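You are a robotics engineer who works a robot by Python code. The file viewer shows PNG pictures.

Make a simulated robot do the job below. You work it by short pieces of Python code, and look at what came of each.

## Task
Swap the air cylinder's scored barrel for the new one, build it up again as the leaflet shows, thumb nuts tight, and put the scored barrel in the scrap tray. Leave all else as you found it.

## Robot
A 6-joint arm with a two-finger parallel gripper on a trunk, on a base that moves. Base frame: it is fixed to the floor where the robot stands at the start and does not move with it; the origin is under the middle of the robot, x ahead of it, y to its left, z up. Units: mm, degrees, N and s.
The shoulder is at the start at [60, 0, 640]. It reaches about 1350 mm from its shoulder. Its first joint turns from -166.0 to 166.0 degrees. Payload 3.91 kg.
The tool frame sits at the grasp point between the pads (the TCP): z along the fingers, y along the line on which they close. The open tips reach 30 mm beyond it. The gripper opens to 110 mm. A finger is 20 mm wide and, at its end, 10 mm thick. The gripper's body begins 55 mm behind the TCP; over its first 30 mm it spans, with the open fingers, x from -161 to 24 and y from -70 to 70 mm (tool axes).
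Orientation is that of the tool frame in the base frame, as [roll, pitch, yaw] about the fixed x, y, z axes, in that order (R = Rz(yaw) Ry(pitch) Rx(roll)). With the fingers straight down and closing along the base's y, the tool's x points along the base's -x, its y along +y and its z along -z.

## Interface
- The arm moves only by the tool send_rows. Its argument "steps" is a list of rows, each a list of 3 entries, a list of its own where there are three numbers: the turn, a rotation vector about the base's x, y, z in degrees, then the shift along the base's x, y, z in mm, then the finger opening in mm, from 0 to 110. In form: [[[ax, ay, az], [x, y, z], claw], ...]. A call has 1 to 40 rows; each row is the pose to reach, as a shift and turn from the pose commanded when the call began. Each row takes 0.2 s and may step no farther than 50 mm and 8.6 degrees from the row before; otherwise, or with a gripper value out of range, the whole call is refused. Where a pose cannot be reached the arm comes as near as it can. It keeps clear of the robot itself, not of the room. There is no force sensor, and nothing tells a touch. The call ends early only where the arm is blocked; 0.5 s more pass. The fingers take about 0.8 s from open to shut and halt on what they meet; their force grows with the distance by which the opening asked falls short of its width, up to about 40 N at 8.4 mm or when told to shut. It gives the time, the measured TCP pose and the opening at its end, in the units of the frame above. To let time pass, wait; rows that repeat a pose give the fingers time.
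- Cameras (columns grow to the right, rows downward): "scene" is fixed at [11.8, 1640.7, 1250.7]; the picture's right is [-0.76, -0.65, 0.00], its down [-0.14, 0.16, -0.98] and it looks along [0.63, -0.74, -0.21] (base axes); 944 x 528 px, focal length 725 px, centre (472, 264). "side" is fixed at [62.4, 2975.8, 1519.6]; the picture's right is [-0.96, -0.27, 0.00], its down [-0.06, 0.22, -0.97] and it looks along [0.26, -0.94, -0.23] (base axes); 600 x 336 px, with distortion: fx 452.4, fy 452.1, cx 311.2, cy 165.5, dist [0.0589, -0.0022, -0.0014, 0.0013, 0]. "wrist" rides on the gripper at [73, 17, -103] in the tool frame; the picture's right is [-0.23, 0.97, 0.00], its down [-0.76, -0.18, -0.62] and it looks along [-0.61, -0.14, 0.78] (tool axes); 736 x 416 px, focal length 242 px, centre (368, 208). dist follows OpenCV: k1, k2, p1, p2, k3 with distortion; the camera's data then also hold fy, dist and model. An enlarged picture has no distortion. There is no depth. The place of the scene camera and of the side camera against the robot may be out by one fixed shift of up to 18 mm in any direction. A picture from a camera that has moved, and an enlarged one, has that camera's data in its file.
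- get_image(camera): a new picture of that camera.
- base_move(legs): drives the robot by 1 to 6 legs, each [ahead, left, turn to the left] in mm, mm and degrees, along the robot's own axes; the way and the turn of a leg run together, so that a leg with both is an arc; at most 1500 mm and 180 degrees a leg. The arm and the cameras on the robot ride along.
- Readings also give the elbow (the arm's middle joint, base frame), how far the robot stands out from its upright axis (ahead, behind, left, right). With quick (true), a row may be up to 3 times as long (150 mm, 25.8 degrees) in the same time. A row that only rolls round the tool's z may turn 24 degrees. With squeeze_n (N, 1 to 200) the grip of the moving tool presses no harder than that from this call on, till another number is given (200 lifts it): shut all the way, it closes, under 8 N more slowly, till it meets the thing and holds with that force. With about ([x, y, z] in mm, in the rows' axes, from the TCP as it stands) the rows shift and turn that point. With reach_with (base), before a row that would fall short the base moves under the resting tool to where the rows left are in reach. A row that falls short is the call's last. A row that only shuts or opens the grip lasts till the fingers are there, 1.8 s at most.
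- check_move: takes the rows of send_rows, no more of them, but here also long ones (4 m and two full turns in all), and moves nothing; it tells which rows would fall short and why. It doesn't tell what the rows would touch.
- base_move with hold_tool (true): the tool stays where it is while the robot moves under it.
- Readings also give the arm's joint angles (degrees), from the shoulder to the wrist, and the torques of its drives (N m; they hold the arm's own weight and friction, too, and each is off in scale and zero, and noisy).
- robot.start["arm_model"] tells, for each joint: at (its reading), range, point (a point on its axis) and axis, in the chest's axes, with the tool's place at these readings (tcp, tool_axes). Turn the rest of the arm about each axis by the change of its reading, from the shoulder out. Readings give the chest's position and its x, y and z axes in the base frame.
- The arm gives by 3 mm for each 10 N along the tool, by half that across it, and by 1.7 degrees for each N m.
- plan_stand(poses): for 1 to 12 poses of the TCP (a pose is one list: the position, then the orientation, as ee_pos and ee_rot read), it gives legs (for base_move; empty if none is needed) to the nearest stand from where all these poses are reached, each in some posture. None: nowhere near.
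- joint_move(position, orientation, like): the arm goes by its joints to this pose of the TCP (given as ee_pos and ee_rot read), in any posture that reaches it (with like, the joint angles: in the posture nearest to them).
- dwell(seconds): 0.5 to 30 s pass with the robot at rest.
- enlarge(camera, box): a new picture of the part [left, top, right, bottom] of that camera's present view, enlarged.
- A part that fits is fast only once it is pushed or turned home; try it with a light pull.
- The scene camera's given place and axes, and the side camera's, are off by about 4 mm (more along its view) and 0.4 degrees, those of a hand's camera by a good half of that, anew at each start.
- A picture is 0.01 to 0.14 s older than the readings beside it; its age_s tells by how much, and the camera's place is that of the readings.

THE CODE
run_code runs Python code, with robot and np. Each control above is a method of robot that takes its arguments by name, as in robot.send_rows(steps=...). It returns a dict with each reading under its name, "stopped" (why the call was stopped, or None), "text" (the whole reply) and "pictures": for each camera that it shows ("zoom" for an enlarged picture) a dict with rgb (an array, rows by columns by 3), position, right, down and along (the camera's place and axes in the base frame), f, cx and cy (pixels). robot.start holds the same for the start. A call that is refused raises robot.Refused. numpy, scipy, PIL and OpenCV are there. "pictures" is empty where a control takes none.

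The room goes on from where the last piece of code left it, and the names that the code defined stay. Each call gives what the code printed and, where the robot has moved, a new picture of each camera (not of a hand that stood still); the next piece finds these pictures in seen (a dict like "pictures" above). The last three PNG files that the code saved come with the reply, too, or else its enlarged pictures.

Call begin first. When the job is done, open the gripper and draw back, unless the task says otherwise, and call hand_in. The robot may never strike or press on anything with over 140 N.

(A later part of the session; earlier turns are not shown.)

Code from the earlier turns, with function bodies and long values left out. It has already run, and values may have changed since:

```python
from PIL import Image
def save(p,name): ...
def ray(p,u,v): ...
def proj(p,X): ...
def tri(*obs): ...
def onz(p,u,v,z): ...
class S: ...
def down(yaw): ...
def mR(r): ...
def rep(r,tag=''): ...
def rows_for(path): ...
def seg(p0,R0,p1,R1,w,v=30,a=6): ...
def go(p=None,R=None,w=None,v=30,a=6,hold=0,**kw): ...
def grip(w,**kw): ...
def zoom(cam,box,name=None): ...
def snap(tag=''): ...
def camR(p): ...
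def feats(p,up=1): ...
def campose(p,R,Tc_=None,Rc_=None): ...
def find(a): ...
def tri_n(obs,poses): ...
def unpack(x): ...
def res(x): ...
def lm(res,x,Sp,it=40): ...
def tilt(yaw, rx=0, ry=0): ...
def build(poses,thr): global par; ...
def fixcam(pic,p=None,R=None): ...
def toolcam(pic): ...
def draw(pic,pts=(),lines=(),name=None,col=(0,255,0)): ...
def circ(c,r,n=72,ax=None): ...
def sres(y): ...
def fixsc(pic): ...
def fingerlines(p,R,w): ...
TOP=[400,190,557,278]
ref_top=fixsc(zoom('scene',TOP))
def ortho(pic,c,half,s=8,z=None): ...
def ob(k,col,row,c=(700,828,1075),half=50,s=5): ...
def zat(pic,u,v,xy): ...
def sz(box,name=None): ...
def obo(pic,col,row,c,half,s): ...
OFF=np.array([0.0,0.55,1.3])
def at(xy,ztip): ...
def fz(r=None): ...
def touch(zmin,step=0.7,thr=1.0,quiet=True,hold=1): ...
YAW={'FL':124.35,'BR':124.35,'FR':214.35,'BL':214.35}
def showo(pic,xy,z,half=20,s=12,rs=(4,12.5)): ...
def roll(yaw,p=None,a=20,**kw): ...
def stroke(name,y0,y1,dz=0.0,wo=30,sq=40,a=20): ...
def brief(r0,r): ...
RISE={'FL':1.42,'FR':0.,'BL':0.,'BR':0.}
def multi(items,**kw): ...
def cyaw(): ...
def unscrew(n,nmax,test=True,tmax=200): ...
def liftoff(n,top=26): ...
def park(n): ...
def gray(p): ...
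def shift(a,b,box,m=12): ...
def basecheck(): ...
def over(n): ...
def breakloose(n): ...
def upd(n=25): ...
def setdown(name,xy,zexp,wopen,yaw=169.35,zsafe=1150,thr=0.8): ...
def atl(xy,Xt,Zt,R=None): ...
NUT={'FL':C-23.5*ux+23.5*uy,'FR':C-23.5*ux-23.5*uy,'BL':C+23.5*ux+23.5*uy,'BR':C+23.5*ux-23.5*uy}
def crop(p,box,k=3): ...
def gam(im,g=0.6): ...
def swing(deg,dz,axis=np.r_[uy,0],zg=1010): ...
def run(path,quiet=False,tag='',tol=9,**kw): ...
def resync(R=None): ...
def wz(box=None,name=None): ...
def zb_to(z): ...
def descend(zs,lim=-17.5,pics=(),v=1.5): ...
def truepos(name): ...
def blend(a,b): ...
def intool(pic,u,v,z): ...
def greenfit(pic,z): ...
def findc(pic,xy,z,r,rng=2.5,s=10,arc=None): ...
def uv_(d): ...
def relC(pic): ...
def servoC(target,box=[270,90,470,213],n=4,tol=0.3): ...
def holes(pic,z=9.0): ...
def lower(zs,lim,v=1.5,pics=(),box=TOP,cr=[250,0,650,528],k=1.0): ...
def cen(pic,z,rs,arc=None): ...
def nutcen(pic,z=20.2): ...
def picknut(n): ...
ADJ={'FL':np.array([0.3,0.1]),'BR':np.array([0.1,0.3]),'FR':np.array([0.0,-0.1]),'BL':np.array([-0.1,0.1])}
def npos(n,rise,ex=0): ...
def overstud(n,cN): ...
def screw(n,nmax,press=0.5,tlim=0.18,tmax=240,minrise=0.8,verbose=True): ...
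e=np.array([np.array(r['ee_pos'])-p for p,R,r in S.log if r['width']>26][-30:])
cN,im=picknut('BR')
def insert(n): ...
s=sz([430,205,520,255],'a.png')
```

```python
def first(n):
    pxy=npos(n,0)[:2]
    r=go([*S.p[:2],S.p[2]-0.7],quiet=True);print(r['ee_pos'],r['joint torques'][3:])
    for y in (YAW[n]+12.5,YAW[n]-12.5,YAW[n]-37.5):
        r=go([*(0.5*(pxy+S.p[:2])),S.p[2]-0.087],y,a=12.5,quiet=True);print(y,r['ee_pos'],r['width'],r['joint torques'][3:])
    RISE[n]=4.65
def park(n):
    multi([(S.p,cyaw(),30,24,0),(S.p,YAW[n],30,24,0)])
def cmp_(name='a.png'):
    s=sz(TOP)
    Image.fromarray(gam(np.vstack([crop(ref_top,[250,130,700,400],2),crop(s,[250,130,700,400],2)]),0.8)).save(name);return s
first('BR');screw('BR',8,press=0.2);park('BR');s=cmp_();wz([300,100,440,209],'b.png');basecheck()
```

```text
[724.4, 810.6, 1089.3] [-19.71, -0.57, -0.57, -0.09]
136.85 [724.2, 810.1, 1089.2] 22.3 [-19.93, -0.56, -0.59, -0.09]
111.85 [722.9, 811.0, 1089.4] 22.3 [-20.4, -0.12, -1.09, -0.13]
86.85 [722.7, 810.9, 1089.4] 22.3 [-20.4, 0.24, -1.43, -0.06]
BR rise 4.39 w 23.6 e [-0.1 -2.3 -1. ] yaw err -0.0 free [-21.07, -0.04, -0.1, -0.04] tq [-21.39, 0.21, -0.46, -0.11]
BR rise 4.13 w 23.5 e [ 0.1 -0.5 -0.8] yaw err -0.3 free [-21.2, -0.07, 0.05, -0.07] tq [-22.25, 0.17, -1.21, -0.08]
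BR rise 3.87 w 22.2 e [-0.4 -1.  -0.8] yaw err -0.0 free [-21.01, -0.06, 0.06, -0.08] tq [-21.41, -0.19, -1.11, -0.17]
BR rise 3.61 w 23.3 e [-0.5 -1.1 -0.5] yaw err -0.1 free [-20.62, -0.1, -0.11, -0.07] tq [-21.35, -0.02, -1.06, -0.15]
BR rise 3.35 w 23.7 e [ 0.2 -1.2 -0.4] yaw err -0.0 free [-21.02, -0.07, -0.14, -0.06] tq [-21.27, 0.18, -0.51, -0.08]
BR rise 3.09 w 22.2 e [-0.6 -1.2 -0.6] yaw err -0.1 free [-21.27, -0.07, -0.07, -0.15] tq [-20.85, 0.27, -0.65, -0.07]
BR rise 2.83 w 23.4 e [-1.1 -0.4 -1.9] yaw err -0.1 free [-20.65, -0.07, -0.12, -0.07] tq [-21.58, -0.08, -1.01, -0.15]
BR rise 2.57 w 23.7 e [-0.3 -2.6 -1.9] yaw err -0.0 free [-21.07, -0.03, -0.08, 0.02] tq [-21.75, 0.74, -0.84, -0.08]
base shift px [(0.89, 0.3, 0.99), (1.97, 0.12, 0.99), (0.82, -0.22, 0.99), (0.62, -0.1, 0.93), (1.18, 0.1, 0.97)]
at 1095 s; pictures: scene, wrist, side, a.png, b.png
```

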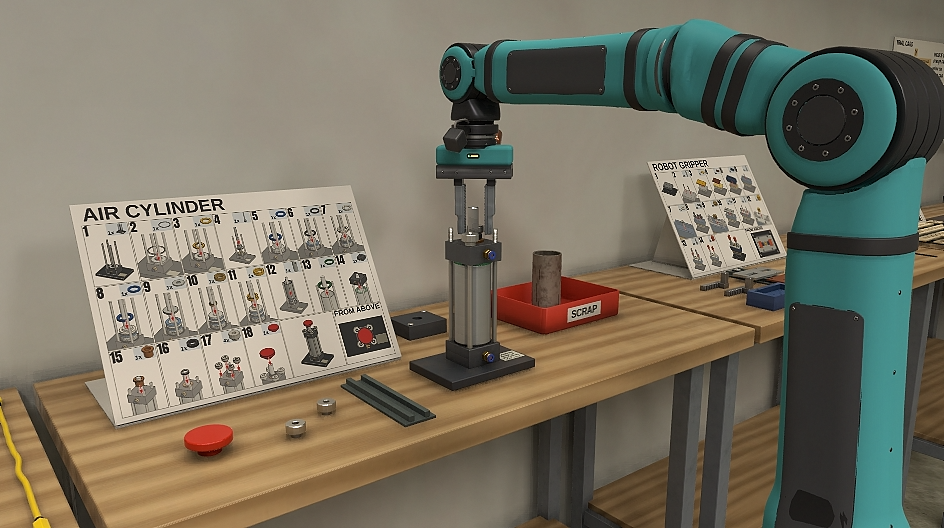

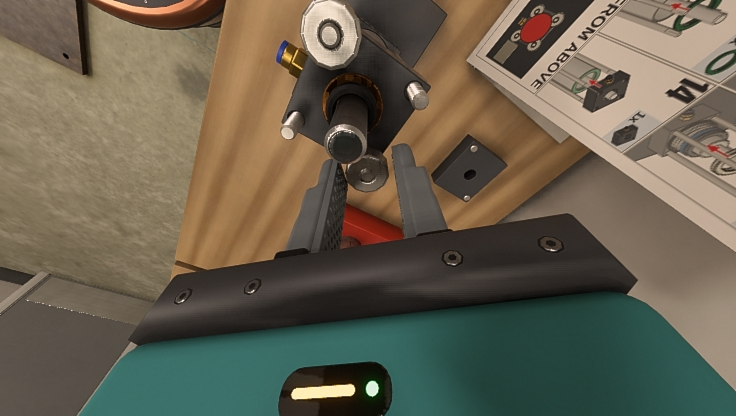

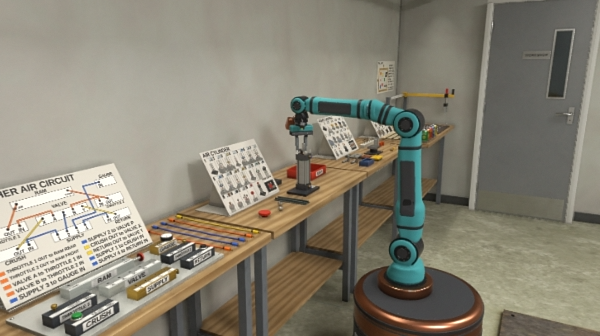

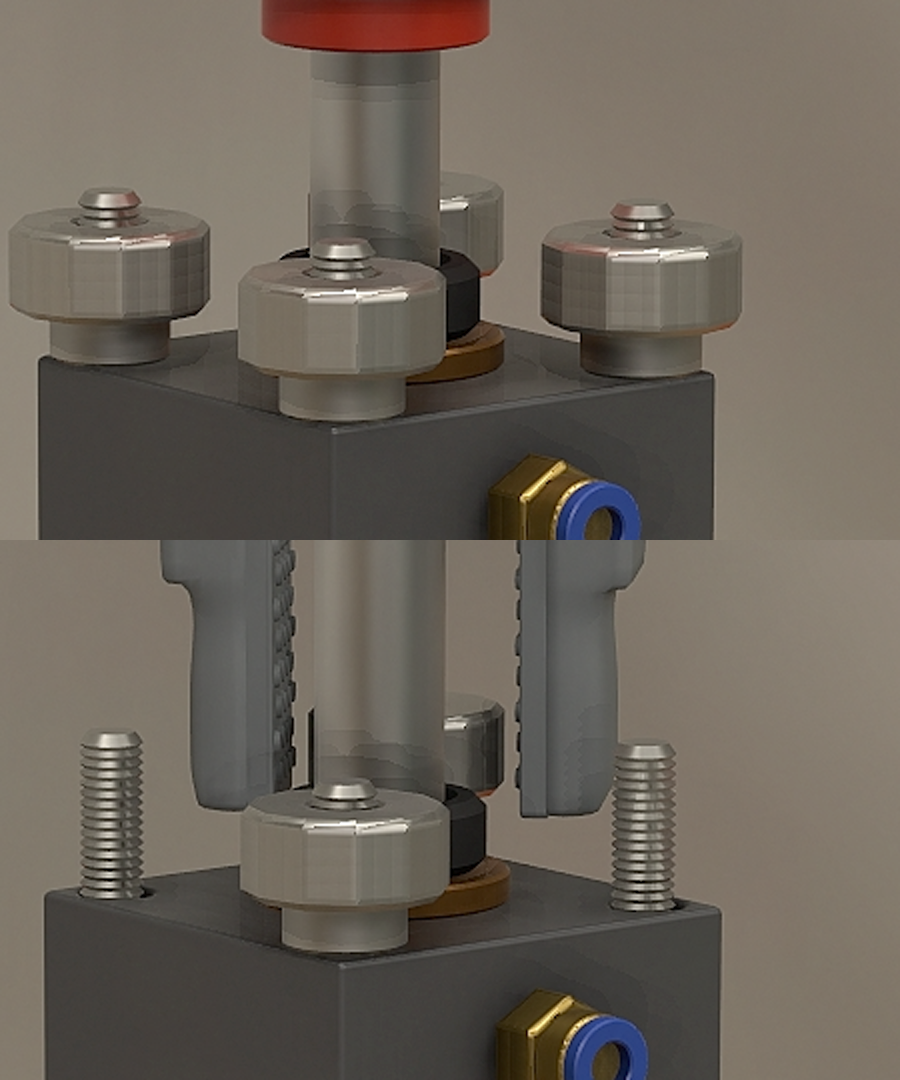

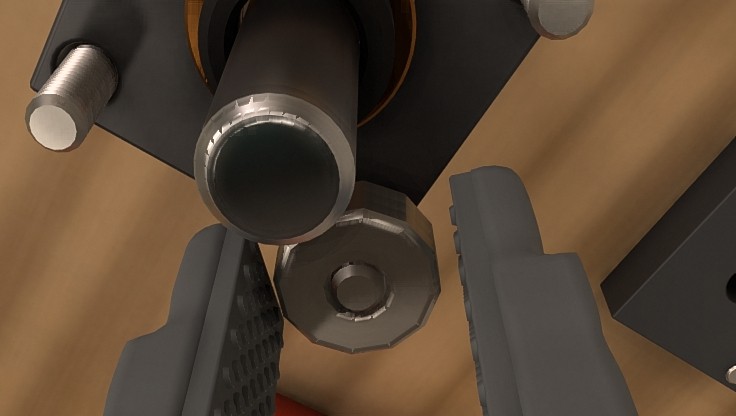

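```python
ADJ['BR']=np.array([0.5,-0.2]);upd(20)
screw('BR',6,press=0.2);park('BR');s=cmp_('c.png')
ADJ.update(FR=np.array([0.8,-0.5]),BL=np.array([0.7,-0.3]))
go(S.p+[0,0,20],v=8,quiet=True)
go([S.p[0],S.p[1],1155],v=20,quiet=True)
cN,im=picknut('FR')
Image.fromarray(im).save('b.png')
s=overstud('FR',cN)
```

```text
OFF [-0.65  0.3   0.72] mean err [ 0.72  0.05 -0.74]
BR rise 2.31 w 22.3 e [ 0.1  0.2 -0.6] yaw err -0.0 free [-20.93, -0.07, -0.13, -0.08] tq [-21.98, -0.33, -0.98, -0.06]
BR rise 2.05 w 23.2 e [ 0.3  0.6 -0.9] yaw err -0.0 free [-20.59, -0.05, -0.12, -0.05] tq [-21.8, -0.44, -0.79, -0.15]
BR rise 1.79 w 23.4 e [ 0.2 -0.5 -1.1] yaw err -0.2 free [-21.04, -0.06, -0.11, -0.05] tq [-21.12, 0.28, -0.48, -0.06]
BR rise 1.53 w 22.1 e [ 0.3  0.  -1.2] yaw err -0.0 free [-20.66, -0.05, -0.11, -0.06] tq [-21.95, -0.16, -0.71, -0.07]
BR rise 1.26 w 23.4 e [ 0.8 -1.4 -1. ] yaw err -0.1 free [-21.03, -0.05, -0.13, -0.08] tq [-20.97, 0.23, -0.33, -0.06]
BR rise 1.00 w 23.7 e [ 0.6  0.2 -0.6] yaw err -0.3 free [-20.69, -0.06, -0.14, -0.04] tq [-21.01, 0.14, -0.31, -0.07]
nut in tool [-1.4  1.6] 2.09
 t 1128.7 pos [743.2, 1088.5, 885.1] rot [179.8, 0.1, 169.3] w 23.8 err [ 0.7 -0.5 -1.2] [ 0.18 -0.14 -0.05] j [-31.7, 1.6, 0.0, 107.9, 0.1, 70.2, 26.8] tq [0.16, -27.49, -1.6, -20.1, -0.03, 0.06, -0.14] 
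held [ 0.1 -0.2] 2.18 23.7
 t 1137.5 pos [677.0, 817.2, 1105.9] rot [-179.9, 0.1, -108.2] w 23.7 err [ 0.4 -3.  -1.6] [ 0.06 -0.13 -0.05] j [-4.0, -7.2, 0.0, 93.6, 0.1, 93.3, -83.3] tq [1.2, -19.66, -1.66, -20.6, 0.12, 0.17, -0.14]
at 1138 s; pictures: scene, wrist, side, c.png, b.png, a.png
```

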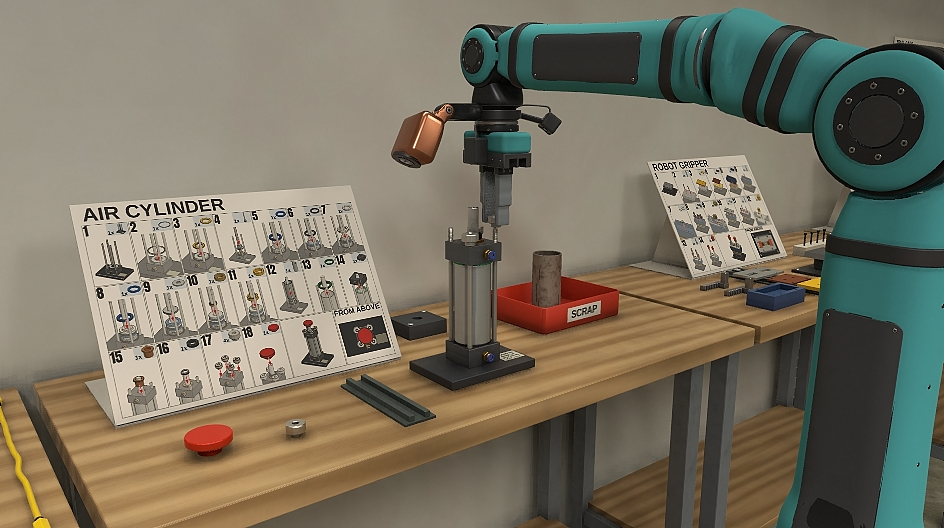

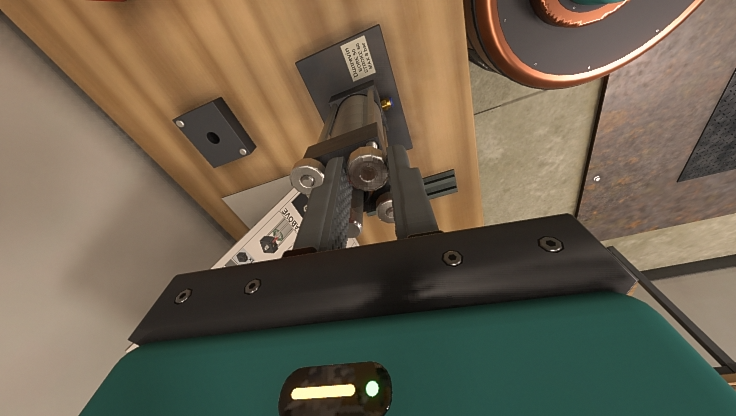

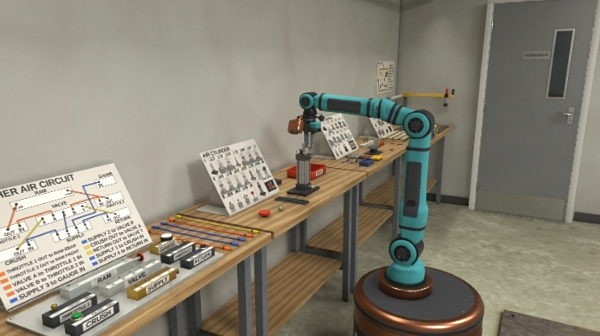

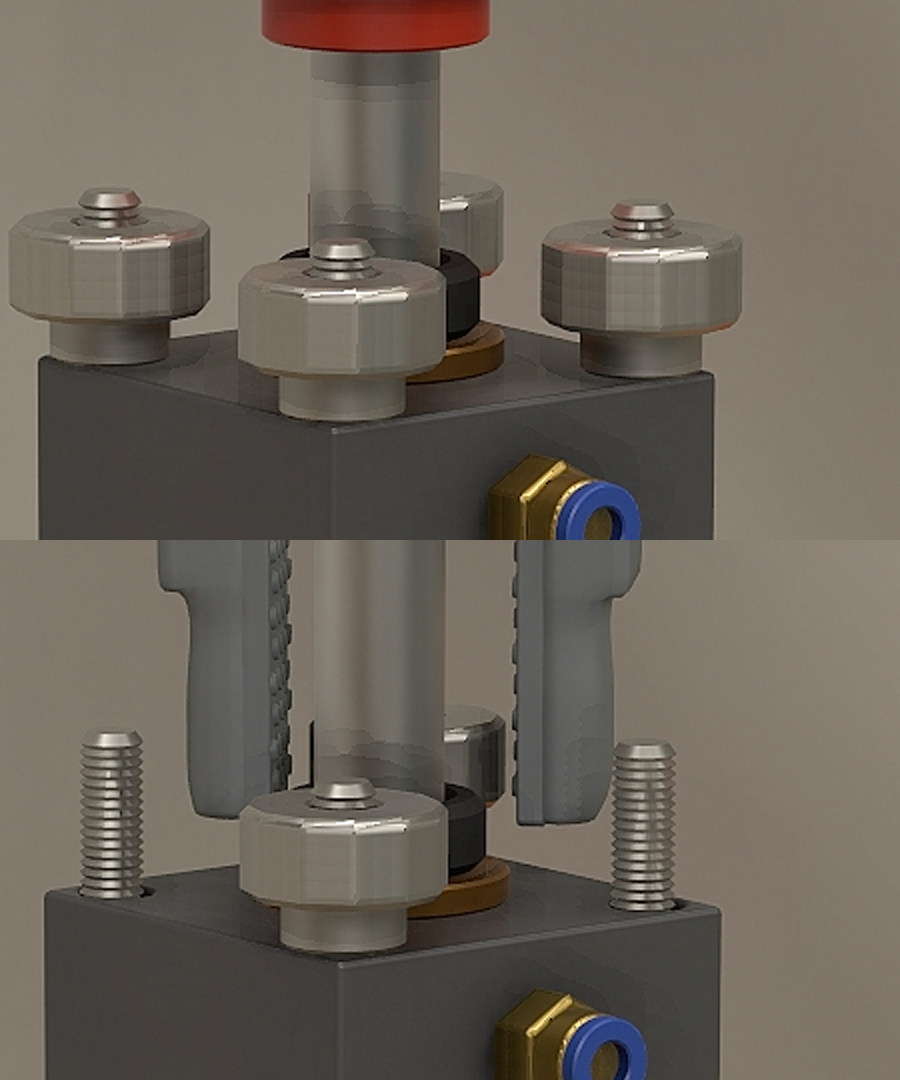

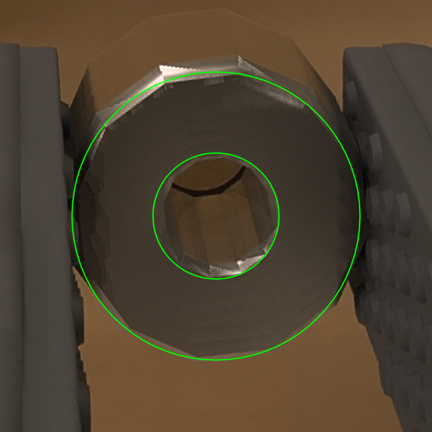

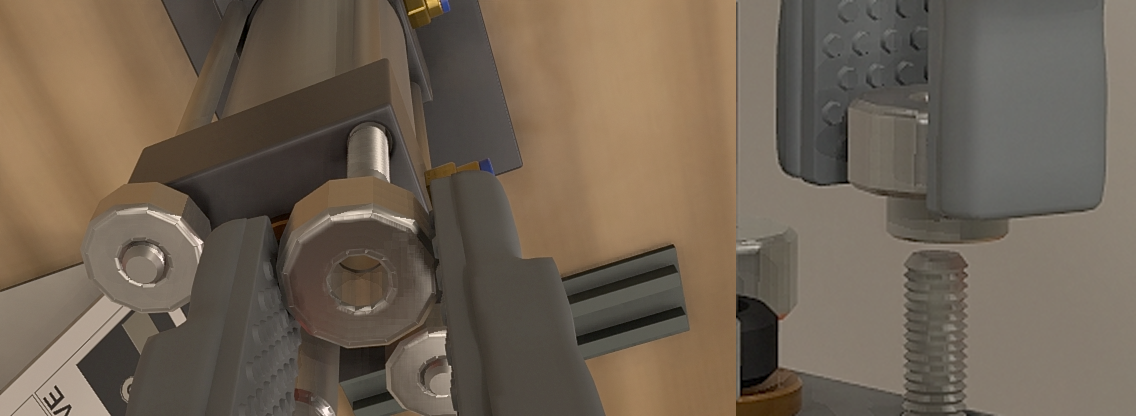

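```python
def look(n):
    s=sz(TOP);u=proj(s,[*NUT[n],1068.5]).astype(int)
    a=crop(s,[max(u[0]-100,0),u[1]-130,u[0]+100,u[1]+78],2)
    w=wz([300,100,440,209]);t=toolcam(w)
    zt=S.p[2]-OFF[2]-1050.0
    b=showo(t,[0,0],zt+0.6,half=20.8,s=10,rs=(4,5))
    Image.fromarray(gam(np.hstack([w['rgb'],b[:416],a]),0.75)).save('a.png')
print([ (p.round(1).tolist(),r['ee_pos']) for p,R,r in S.log[-4:]])
r=go(S.p+[0,2.0,1],hold=2);look('FR')
```

```text
[([742.5, 1089.0, 1155.0], [742.6, 1089.3, 1155.3]), ([676.6, 820.2, 1155.0], [678.4, 819.2, 1156.1]), ([676.6, 820.2, 1125.0], [676.6, 819.0, 1125.2]), ([676.6, 820.2, 1107.5], [677.0, 817.2, 1105.9])]
 t 1138.2 pos [676.1, 820.7, 1107.7] rot [180.0, 0.1, -108.2] w 23.7 err [-0.5 -1.5 -0.8] [ 0.1  -0.03 -0.05] j [-4.2, -7.3, 0.0, 93.7, 0.1, 93.4, -83.1] tq [0.92, -18.42, -1.59, -20.77, 0.11, 0.18, -0.13]
at 1138 s; pictures: scene, wrist, side, a.png
```

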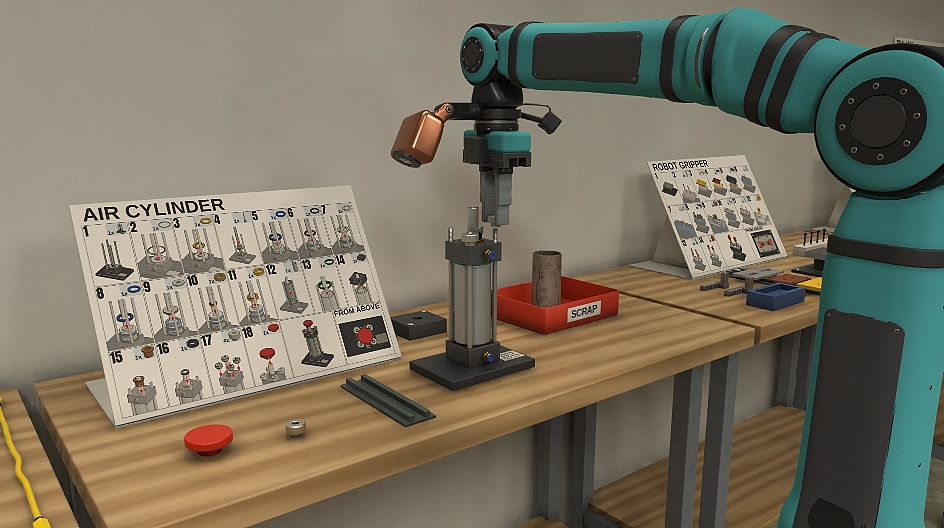

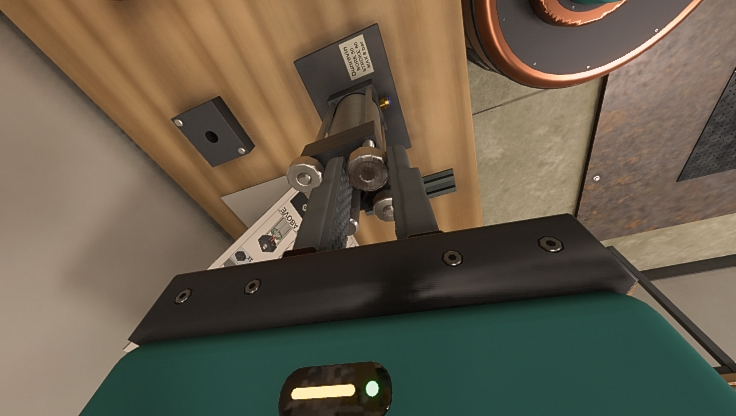

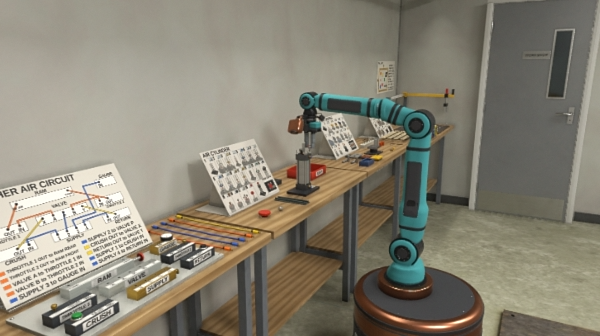

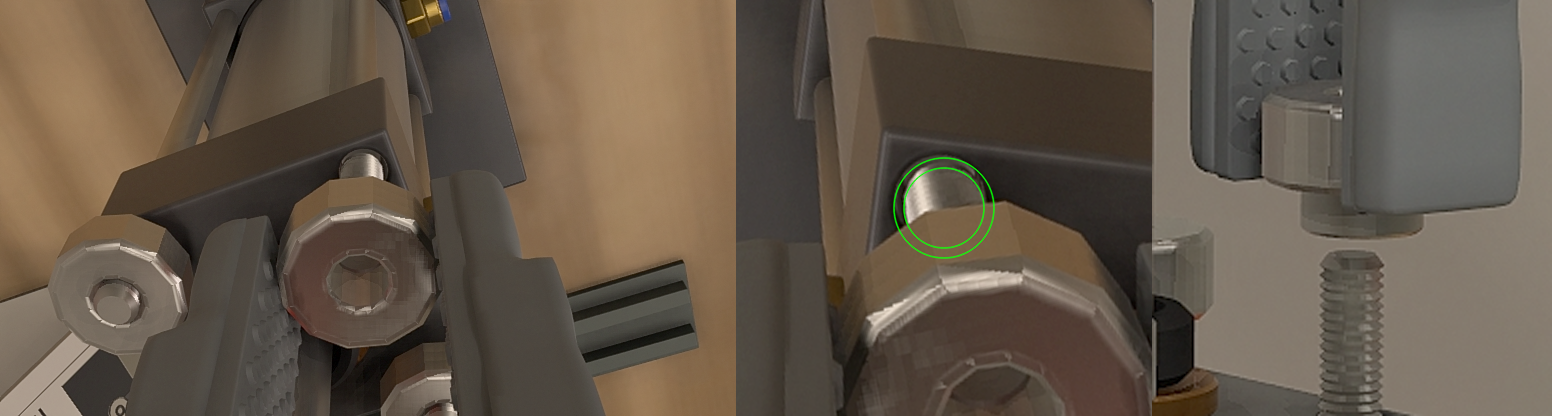

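```python
r=go(S.p+[0.7,0.8,-1],hold=2);look('FR')
```

```text
t 1138.9 pos [677.6, 822.6, 1107.7] rot [180.0, 0.1, -108.2] w 23.7 err [ 0.3 -0.4  0.2] [ 0.1  -0.03 -0.05] j [-4.3, -7.3, 0.0, 93.8, 0.1, 93.3, -83.0] tq [0.89, -19.25, -1.76, -20.62, 0.1, 0.07, -0.14]
at 1139 s; pictures: scene, wrist, side, a.png
```

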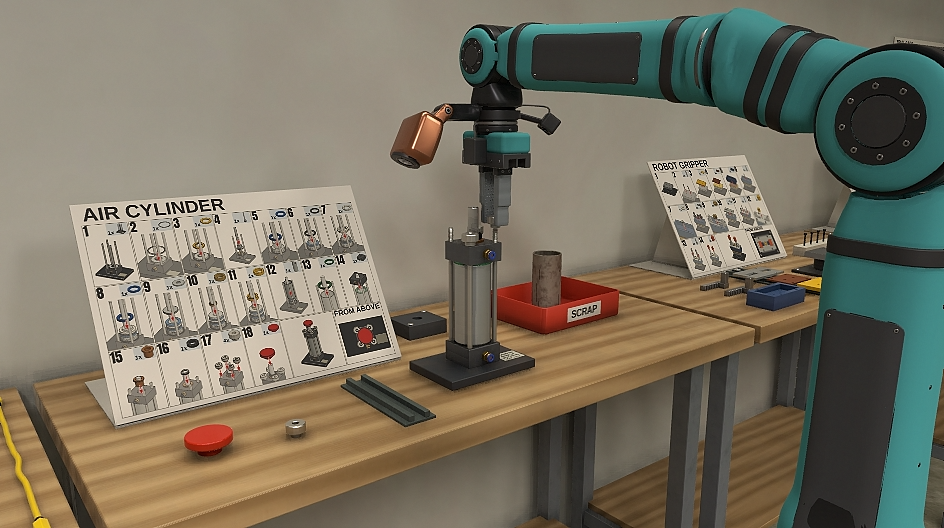

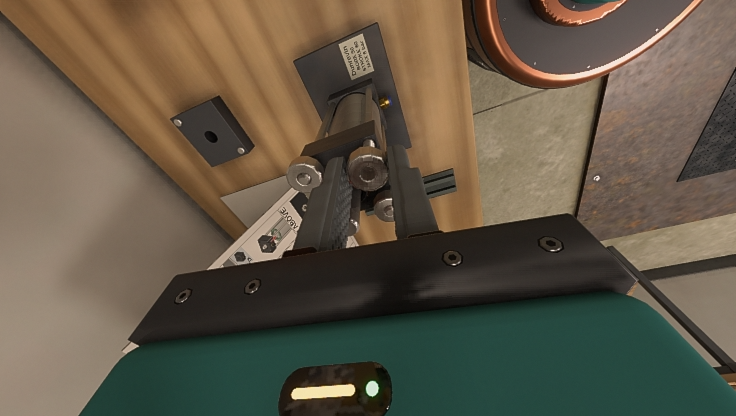

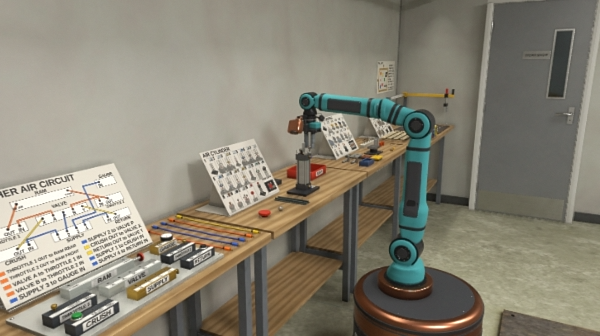

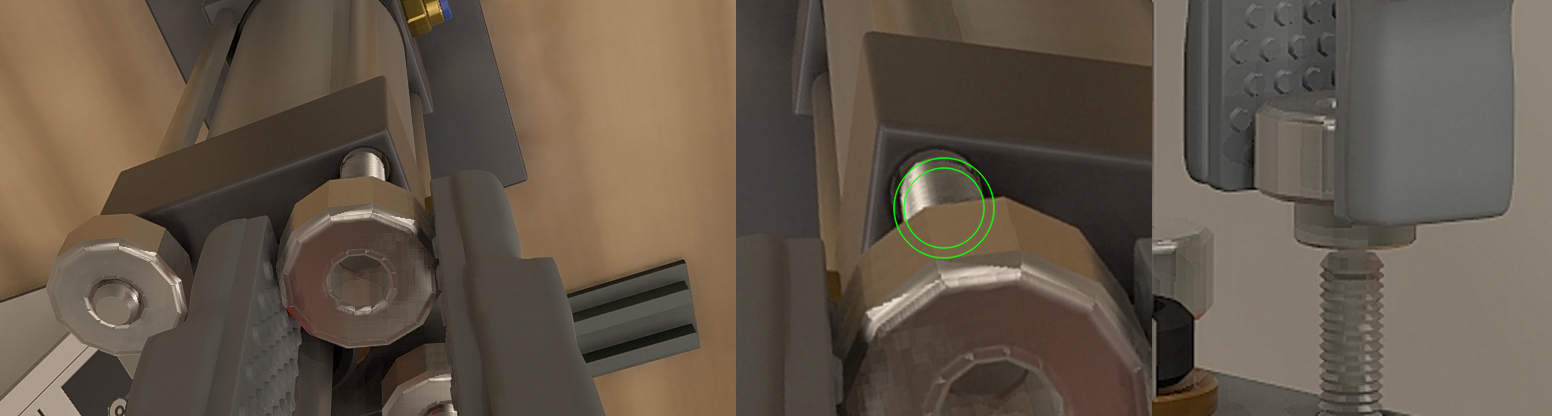

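```python
go(S.p+[-0.1,0.2,0],quiet=True)
print(insert('FR'))
s=sz([450,205,540,255],'a.png')
```

```text
([677.2, 823.2, 1106.2], [677.8, 821.3, 1103.6], [-20.63, 0.02, 0.02, -0.11])
([677.2, 823.2, 1105.0], [678.1, 822.7, 1103.9], [-20.75, 0.0, 0.05, -0.05])
([677.2, 823.2, 1103.8], [678.2, 822.3, 1101.6], [-20.66, 0.05, 0.03, -0.1])
([677.2, 823.2, 1102.6], [678.2, 822.4, 1101.7], [-20.98, 0.08, 0.09, -0.1])
([677.2, 823.2, 1101.4], [677.3, 822.5, 1102.3], [-20.7, 0.03, 0.04, -0.13])
([677.2, 823.2, 1100.2], [679.2, 822.0, 1099.8], [-20.7, 0.02, 0.03, -0.06])
([677.2, 823.2, 1099.0], [677.3, 822.7, 1098.9], [-20.67, 0.0, 0.06, -0.14])
([677.2, 823.2, 1097.0], [677.1, 821.2, 1095.6], [-20.9, 0.12, 0.11, -0.11])
([677.2, 823.2, 1095.0], [678.2, 821.4, 1093.8], [-21.22, 0.03, 0.1, -0.08])
([677.2, 823.2, 1093.0], [677.9, 822.4, 1092.1], [-20.73, 0.07, 0.04, -0.14])
([677.2, 823.2, 1091.0], [676.1, 822.8, 1090.1], [-21.25, 0.22, 0.07, -0.07])
([677.2, 823.2, 1090.3], [676.1, 822.8, 1090.1], [-21.48, 0.27, 0.11, -0.1])
([677.2, 823.2, 1089.6], [676.1, 822.8, 1090.1], [-18.89, 0.02, 0.48, -0.12])
True
at 1147 s; pictures: scene, wrist, side, a.png
```

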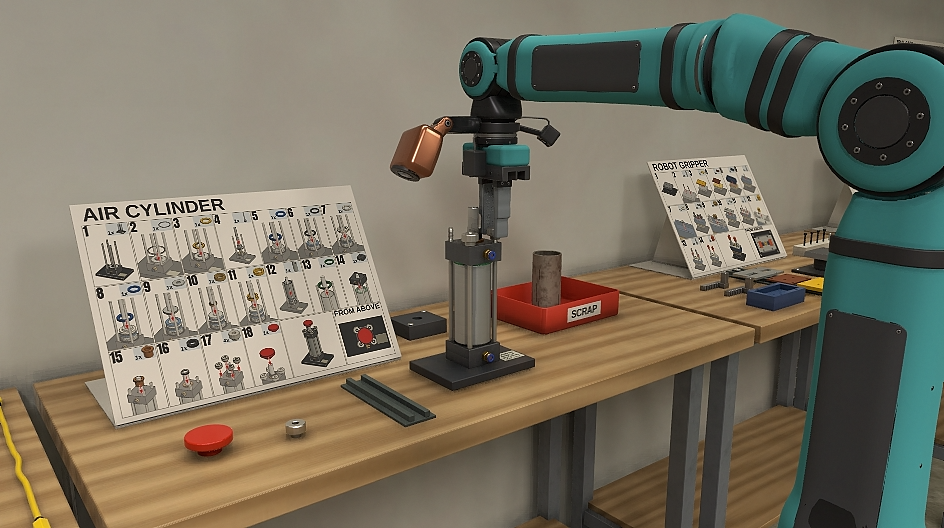

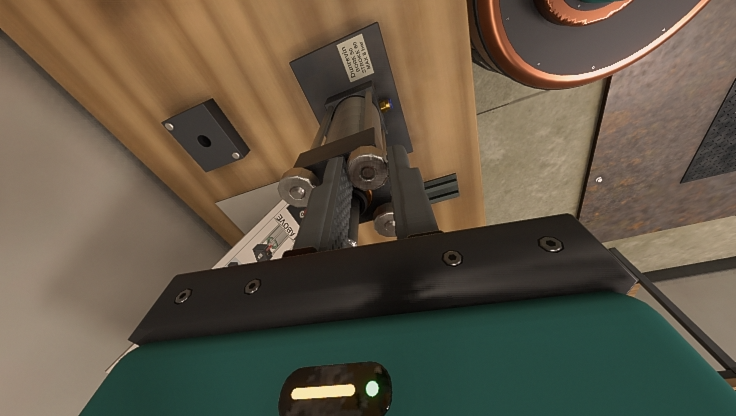

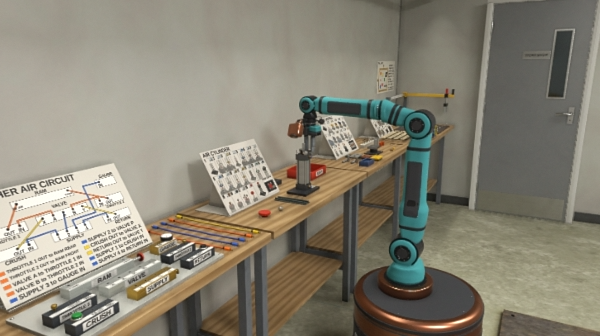

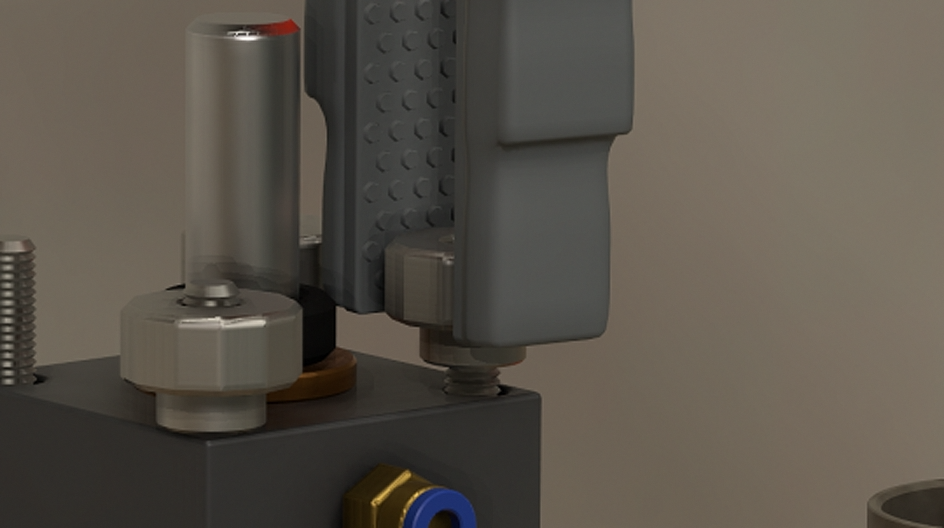

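```python
def first(n,ex=1.7):
    cs=lambda y:np.array([np.cos(np.radians(y)),np.sin(np.radians(y))])
    c0=S.p[:2]+ex*cs(YAW[n]+37.5);print('stud cmd',c0,c0-NUT[n]-OFF[:2])
    r=go([*S.p[:2],S.p[2]-0.4],quiet=True);print(r['ee_pos'],r['joint torques'][3:])
    for y in (YAW[n]+12.5,YAW[n]-12.5,YAW[n]-37.5):
        r=go([*(c0-ex*cs(y)),S.p[2]-0.087],y,a=12.5,quiet=True);print(y,r['ee_pos'],r['width'],r['joint torques'][3:])
    RISE[n]=4.65
ADJ['FR']=np.array([0.4,0.7])
first('FR');screw('FR',14,press=0.3);park('FR');go(S.p+[0,0,22],v=8,quiet=True);s=cmp_();basecheck()
```

```text
stud cmd [676.6709991  821.54252593] [0.75921136 0.99471268]
[676.1, 822.8, 1090.1] [-19.09, 0.06, 0.49, -0.1]
226.85 [677.7, 822.2, 1089.7] 23.7 [-19.01, 0.39, -0.22, -0.09]
201.85 [677.7, 821.0, 1089.1] 23.7 [-18.86, 0.02, 0.13, -0.19]
176.85 [677.8, 819.8, 1088.4] 23.7 [-18.93, -0.04, 0.2, -0.21]
FR rise 4.39 w 23.6 e [ 0.8 -0.8 -1.3] yaw err -0.0 free [-20.7, -0.02, 0.05, -0.02] tq [-20.45, -0.23, 0.26, -0.13]
FR rise 4.13 w 22.1 e [-0.  -0.8 -1.4] yaw err -0.2 free [-20.99, 0.13, 0.15, -0.04] tq [-20.2, -0.27, 0.08, -0.09]
FR rise 3.87 w 23.6 e [-0.3  0.2 -1.3] yaw err 0.1 free [-20.79, 0.12, 0.16, -0.08] tq [-20.3, -0.24, 0.17, -0.11]
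FR rise 3.61 w 23.8 e [ 1.  -0.4 -0.9] yaw err -0.0 free [-20.85, 0.13, 0.15, -0.09] tq [-20.01, -0.33, 0.44, -0.06]
FR rise 3.35 w 22.2 e [ 1.1 -0.1 -2. ] yaw err 0.1 free [-20.98, 0.11, 0.17, -0.08] tq [-20.25, -0.14, 0.3, -0.12]
FR rise 3.09 w 23.5 e [ 0.7 -0.1 -1.5] yaw err -0.3 free [-20.49, 0.14, 0.17, -0.06] tq [-18.62, -0.32, 0.52, -0.08]
FR rise 2.83 w 23.4 e [-0.3 -0.7 -2.7] yaw err -0.0 free [-21.0, 0.12, 0.17, -0.1] tq [-20.24, -0.26, 0.34, -0.1]
FR rise 2.57 w 22.5 e [-0.3 -0.6 -2.5] yaw err -0.0 free [-20.8, 0.15, 0.13, -0.14] tq [-18.89, -0.25, 0.41, -0.12]
FR rise 2.31 w 23.7 e [ 0.1 -0.7 -2.3] yaw err -0.2 free [-20.69, -0.06, -0.06, -0.07] tq [-18.9, -0.09, 0.45, -0.07]
FR rise 2.05 w 23.6 e [-0.2 -0.6 -1.6] yaw err 0.1 free [-20.97, 0.14, 0.14, -0.08] tq [-20.48, -0.35, 0.29, -0.06]
FR rise 1.79 w 22.3 e [-0.2 -0.6 -0.8] yaw err 0.2 free [-21.08, 0.14, 0.15, -0.1] tq [-18.8, -0.25, 0.14, -0.14]
FR rise 1.53 w 23.5 e [ 0.8  0.3 -2.8] yaw err 0.2 free [-20.79, 0.13, 0.11, -0.03] tq [-20.34, -0.22, 0.4, -0.1]
FR rise 1.26 w 23.4 e [ 1.7 -1.4 -2.5] yaw err -0.2 free [-20.93, 0.13, 0.18, -0.09] tq [-20.49, -0.11, 0.35, -0.1]
FR rise 1.00 w 22.1 e [ 1.1 -0.9 -1.6] yaw err 0.1 free [-21.09, -0.01, 0.08, -0.1] tq [-18.85, -0.14, 0.45, -0.17]
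base shift px [(0.94, -0.41, 0.99), (1.14, -0.36, 0.97), (0.89, -0.23, 0.99), (0.9, -0.2, 0.88), (1.2, -0.53, 0.94)]
at 1205 s; pictures: scene, wrist, side, a.png
```

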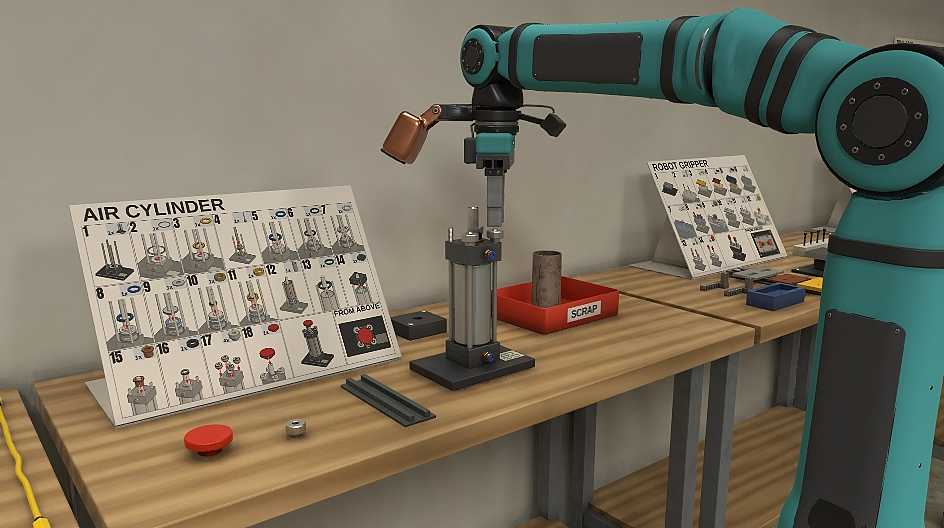

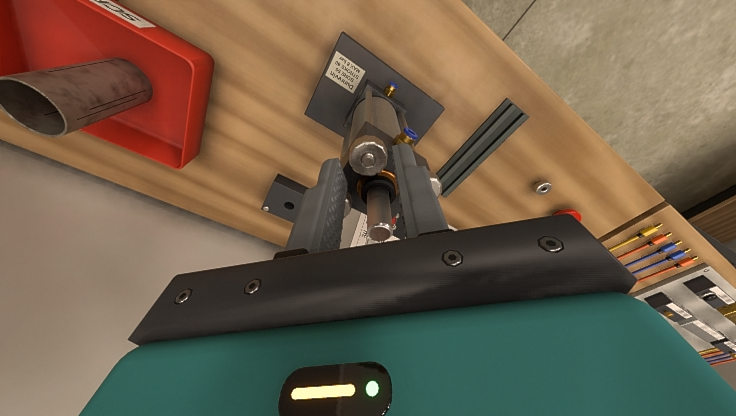

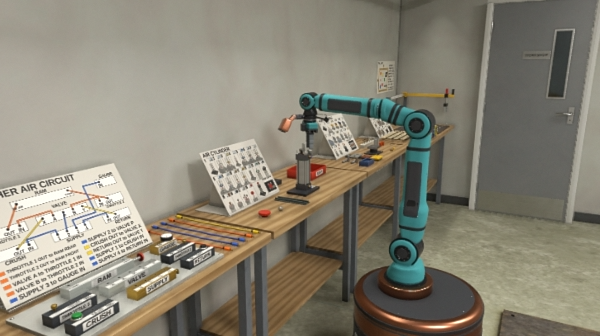

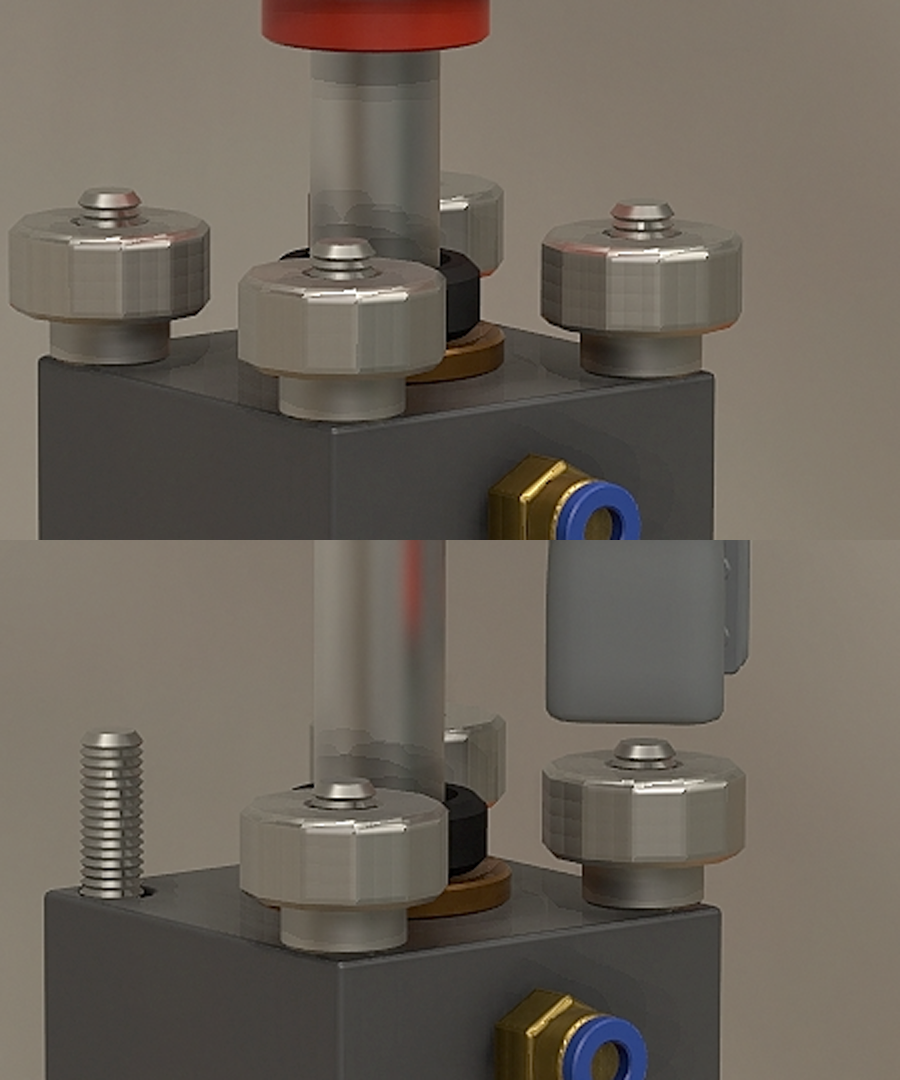

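```python
upd(16)
go([S.p[0],S.p[1],1155],v=20,quiet=True)
cN,im=picknut('BL')
Image.fromarray(im).save('b.png')
ADJ['BL']=np.array([0.5,0.8])
def overstud2(n,cN):
    go([S.p[0],S.p[1],1155],v=35,quiet=True)
    y=YAW[n]+37.5;d=down(y).apply([*cN,0])*[1,1,0]
    p_=npos(n,0)-d
    go([p_[0],p_[1],1155],y,v=40,a=8,quiet=True)
    go([p_[0],p_[1],1125],v=10,quiet=True)
    go([p_[0],p_[1],1108+OFF[2]],v=5,hold=1)
overstud2('BL',cN+[1.6,0.2]);look('BL')
```

```text
OFF [-0.65  0.3   1.91] mean err [ 0.11 -0.53 -2.09]
nut in tool [-0.3  0.6] 2.06
 t 1214.3 pos [716.7, 1155.3, 887.3] rot [-179.8, -0.1, 169.5] w 22.5 err [-0.6  0.1 -0.2] [-0.18  0.14  0.15] j [-38.6, 1.4, 0.0, 108.0, -0.2, 70.5, 33.6] tq [1.27, -26.35, -1.51, -20.26, -0.19, -0.05, -0.13] 
held [-1.2 -0.1] 2.21 22.4
 t 1223.7 pos [731.1, 858.9, 1107.6] rot [179.7, 0.0, -107.9] w 22.4 err [-0.4 -0.3 -2.3] [0.09 0.29 0.25] j [-9.1, -2.6, 0.0, 89.0, 0.2, 93.7, -78.6] tq [1.18, -24.31, -1.78, -20.66, 0.11, 0.04, -0.15]
at 1224 s; pictures: scene, wrist, side, b.png, a.png
```

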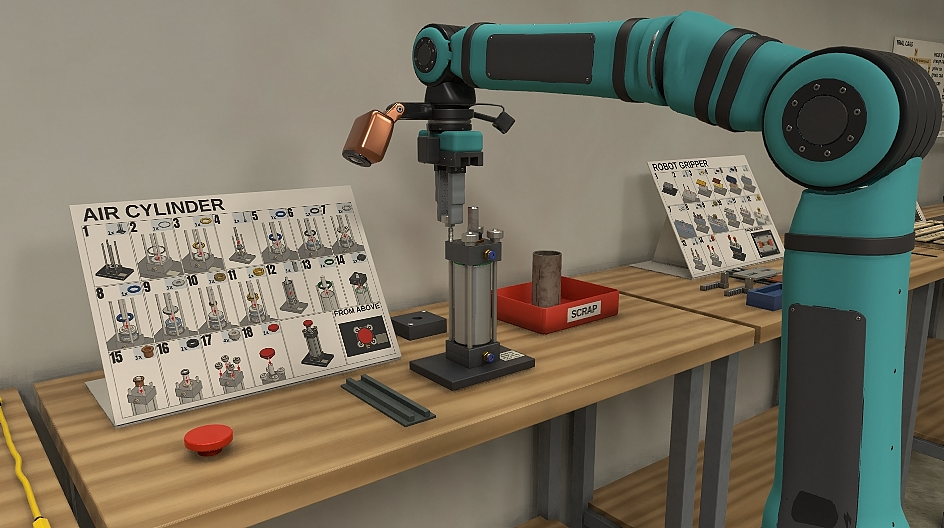

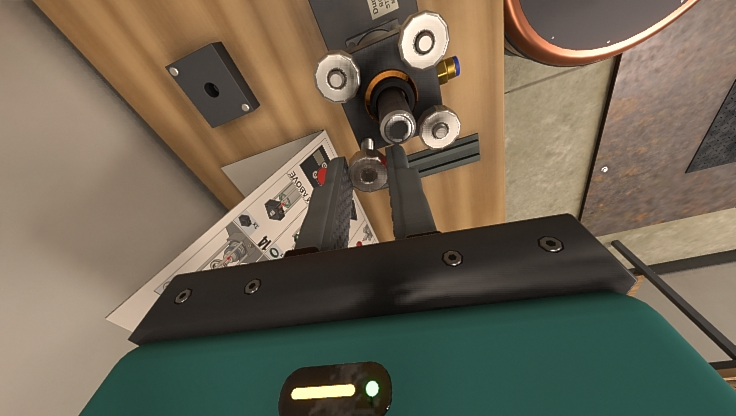

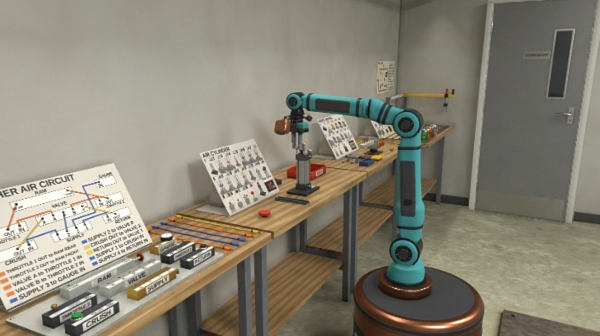

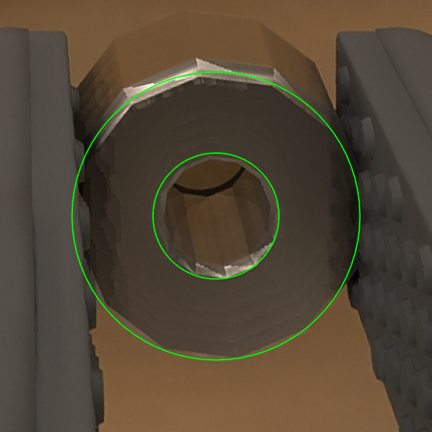

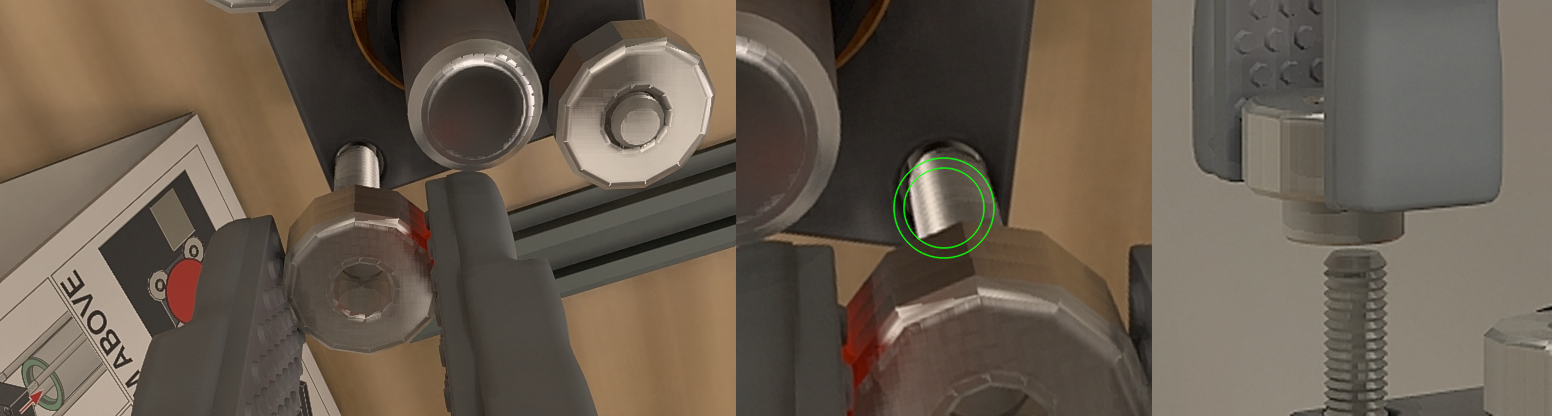

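```python
r=go(S.p+[-0.2,-1.9,0],hold=2);look('BL')
```

```text
t 1224.4 pos [732.6, 857.5, 1107.9] rot [179.7, 0.1, -107.9] w 22.4 err [ 1.3  0.2 -2. ] [0.19 0.25 0.25] j [-8.8, -2.6, 0.0, 89.0, 0.2, 93.7, -78.8] tq [1.11, -23.7, -1.55, -20.5, 0.08, 0.06, -0.12]
at 1224 s; pictures: scene, wrist, side, a.png
```

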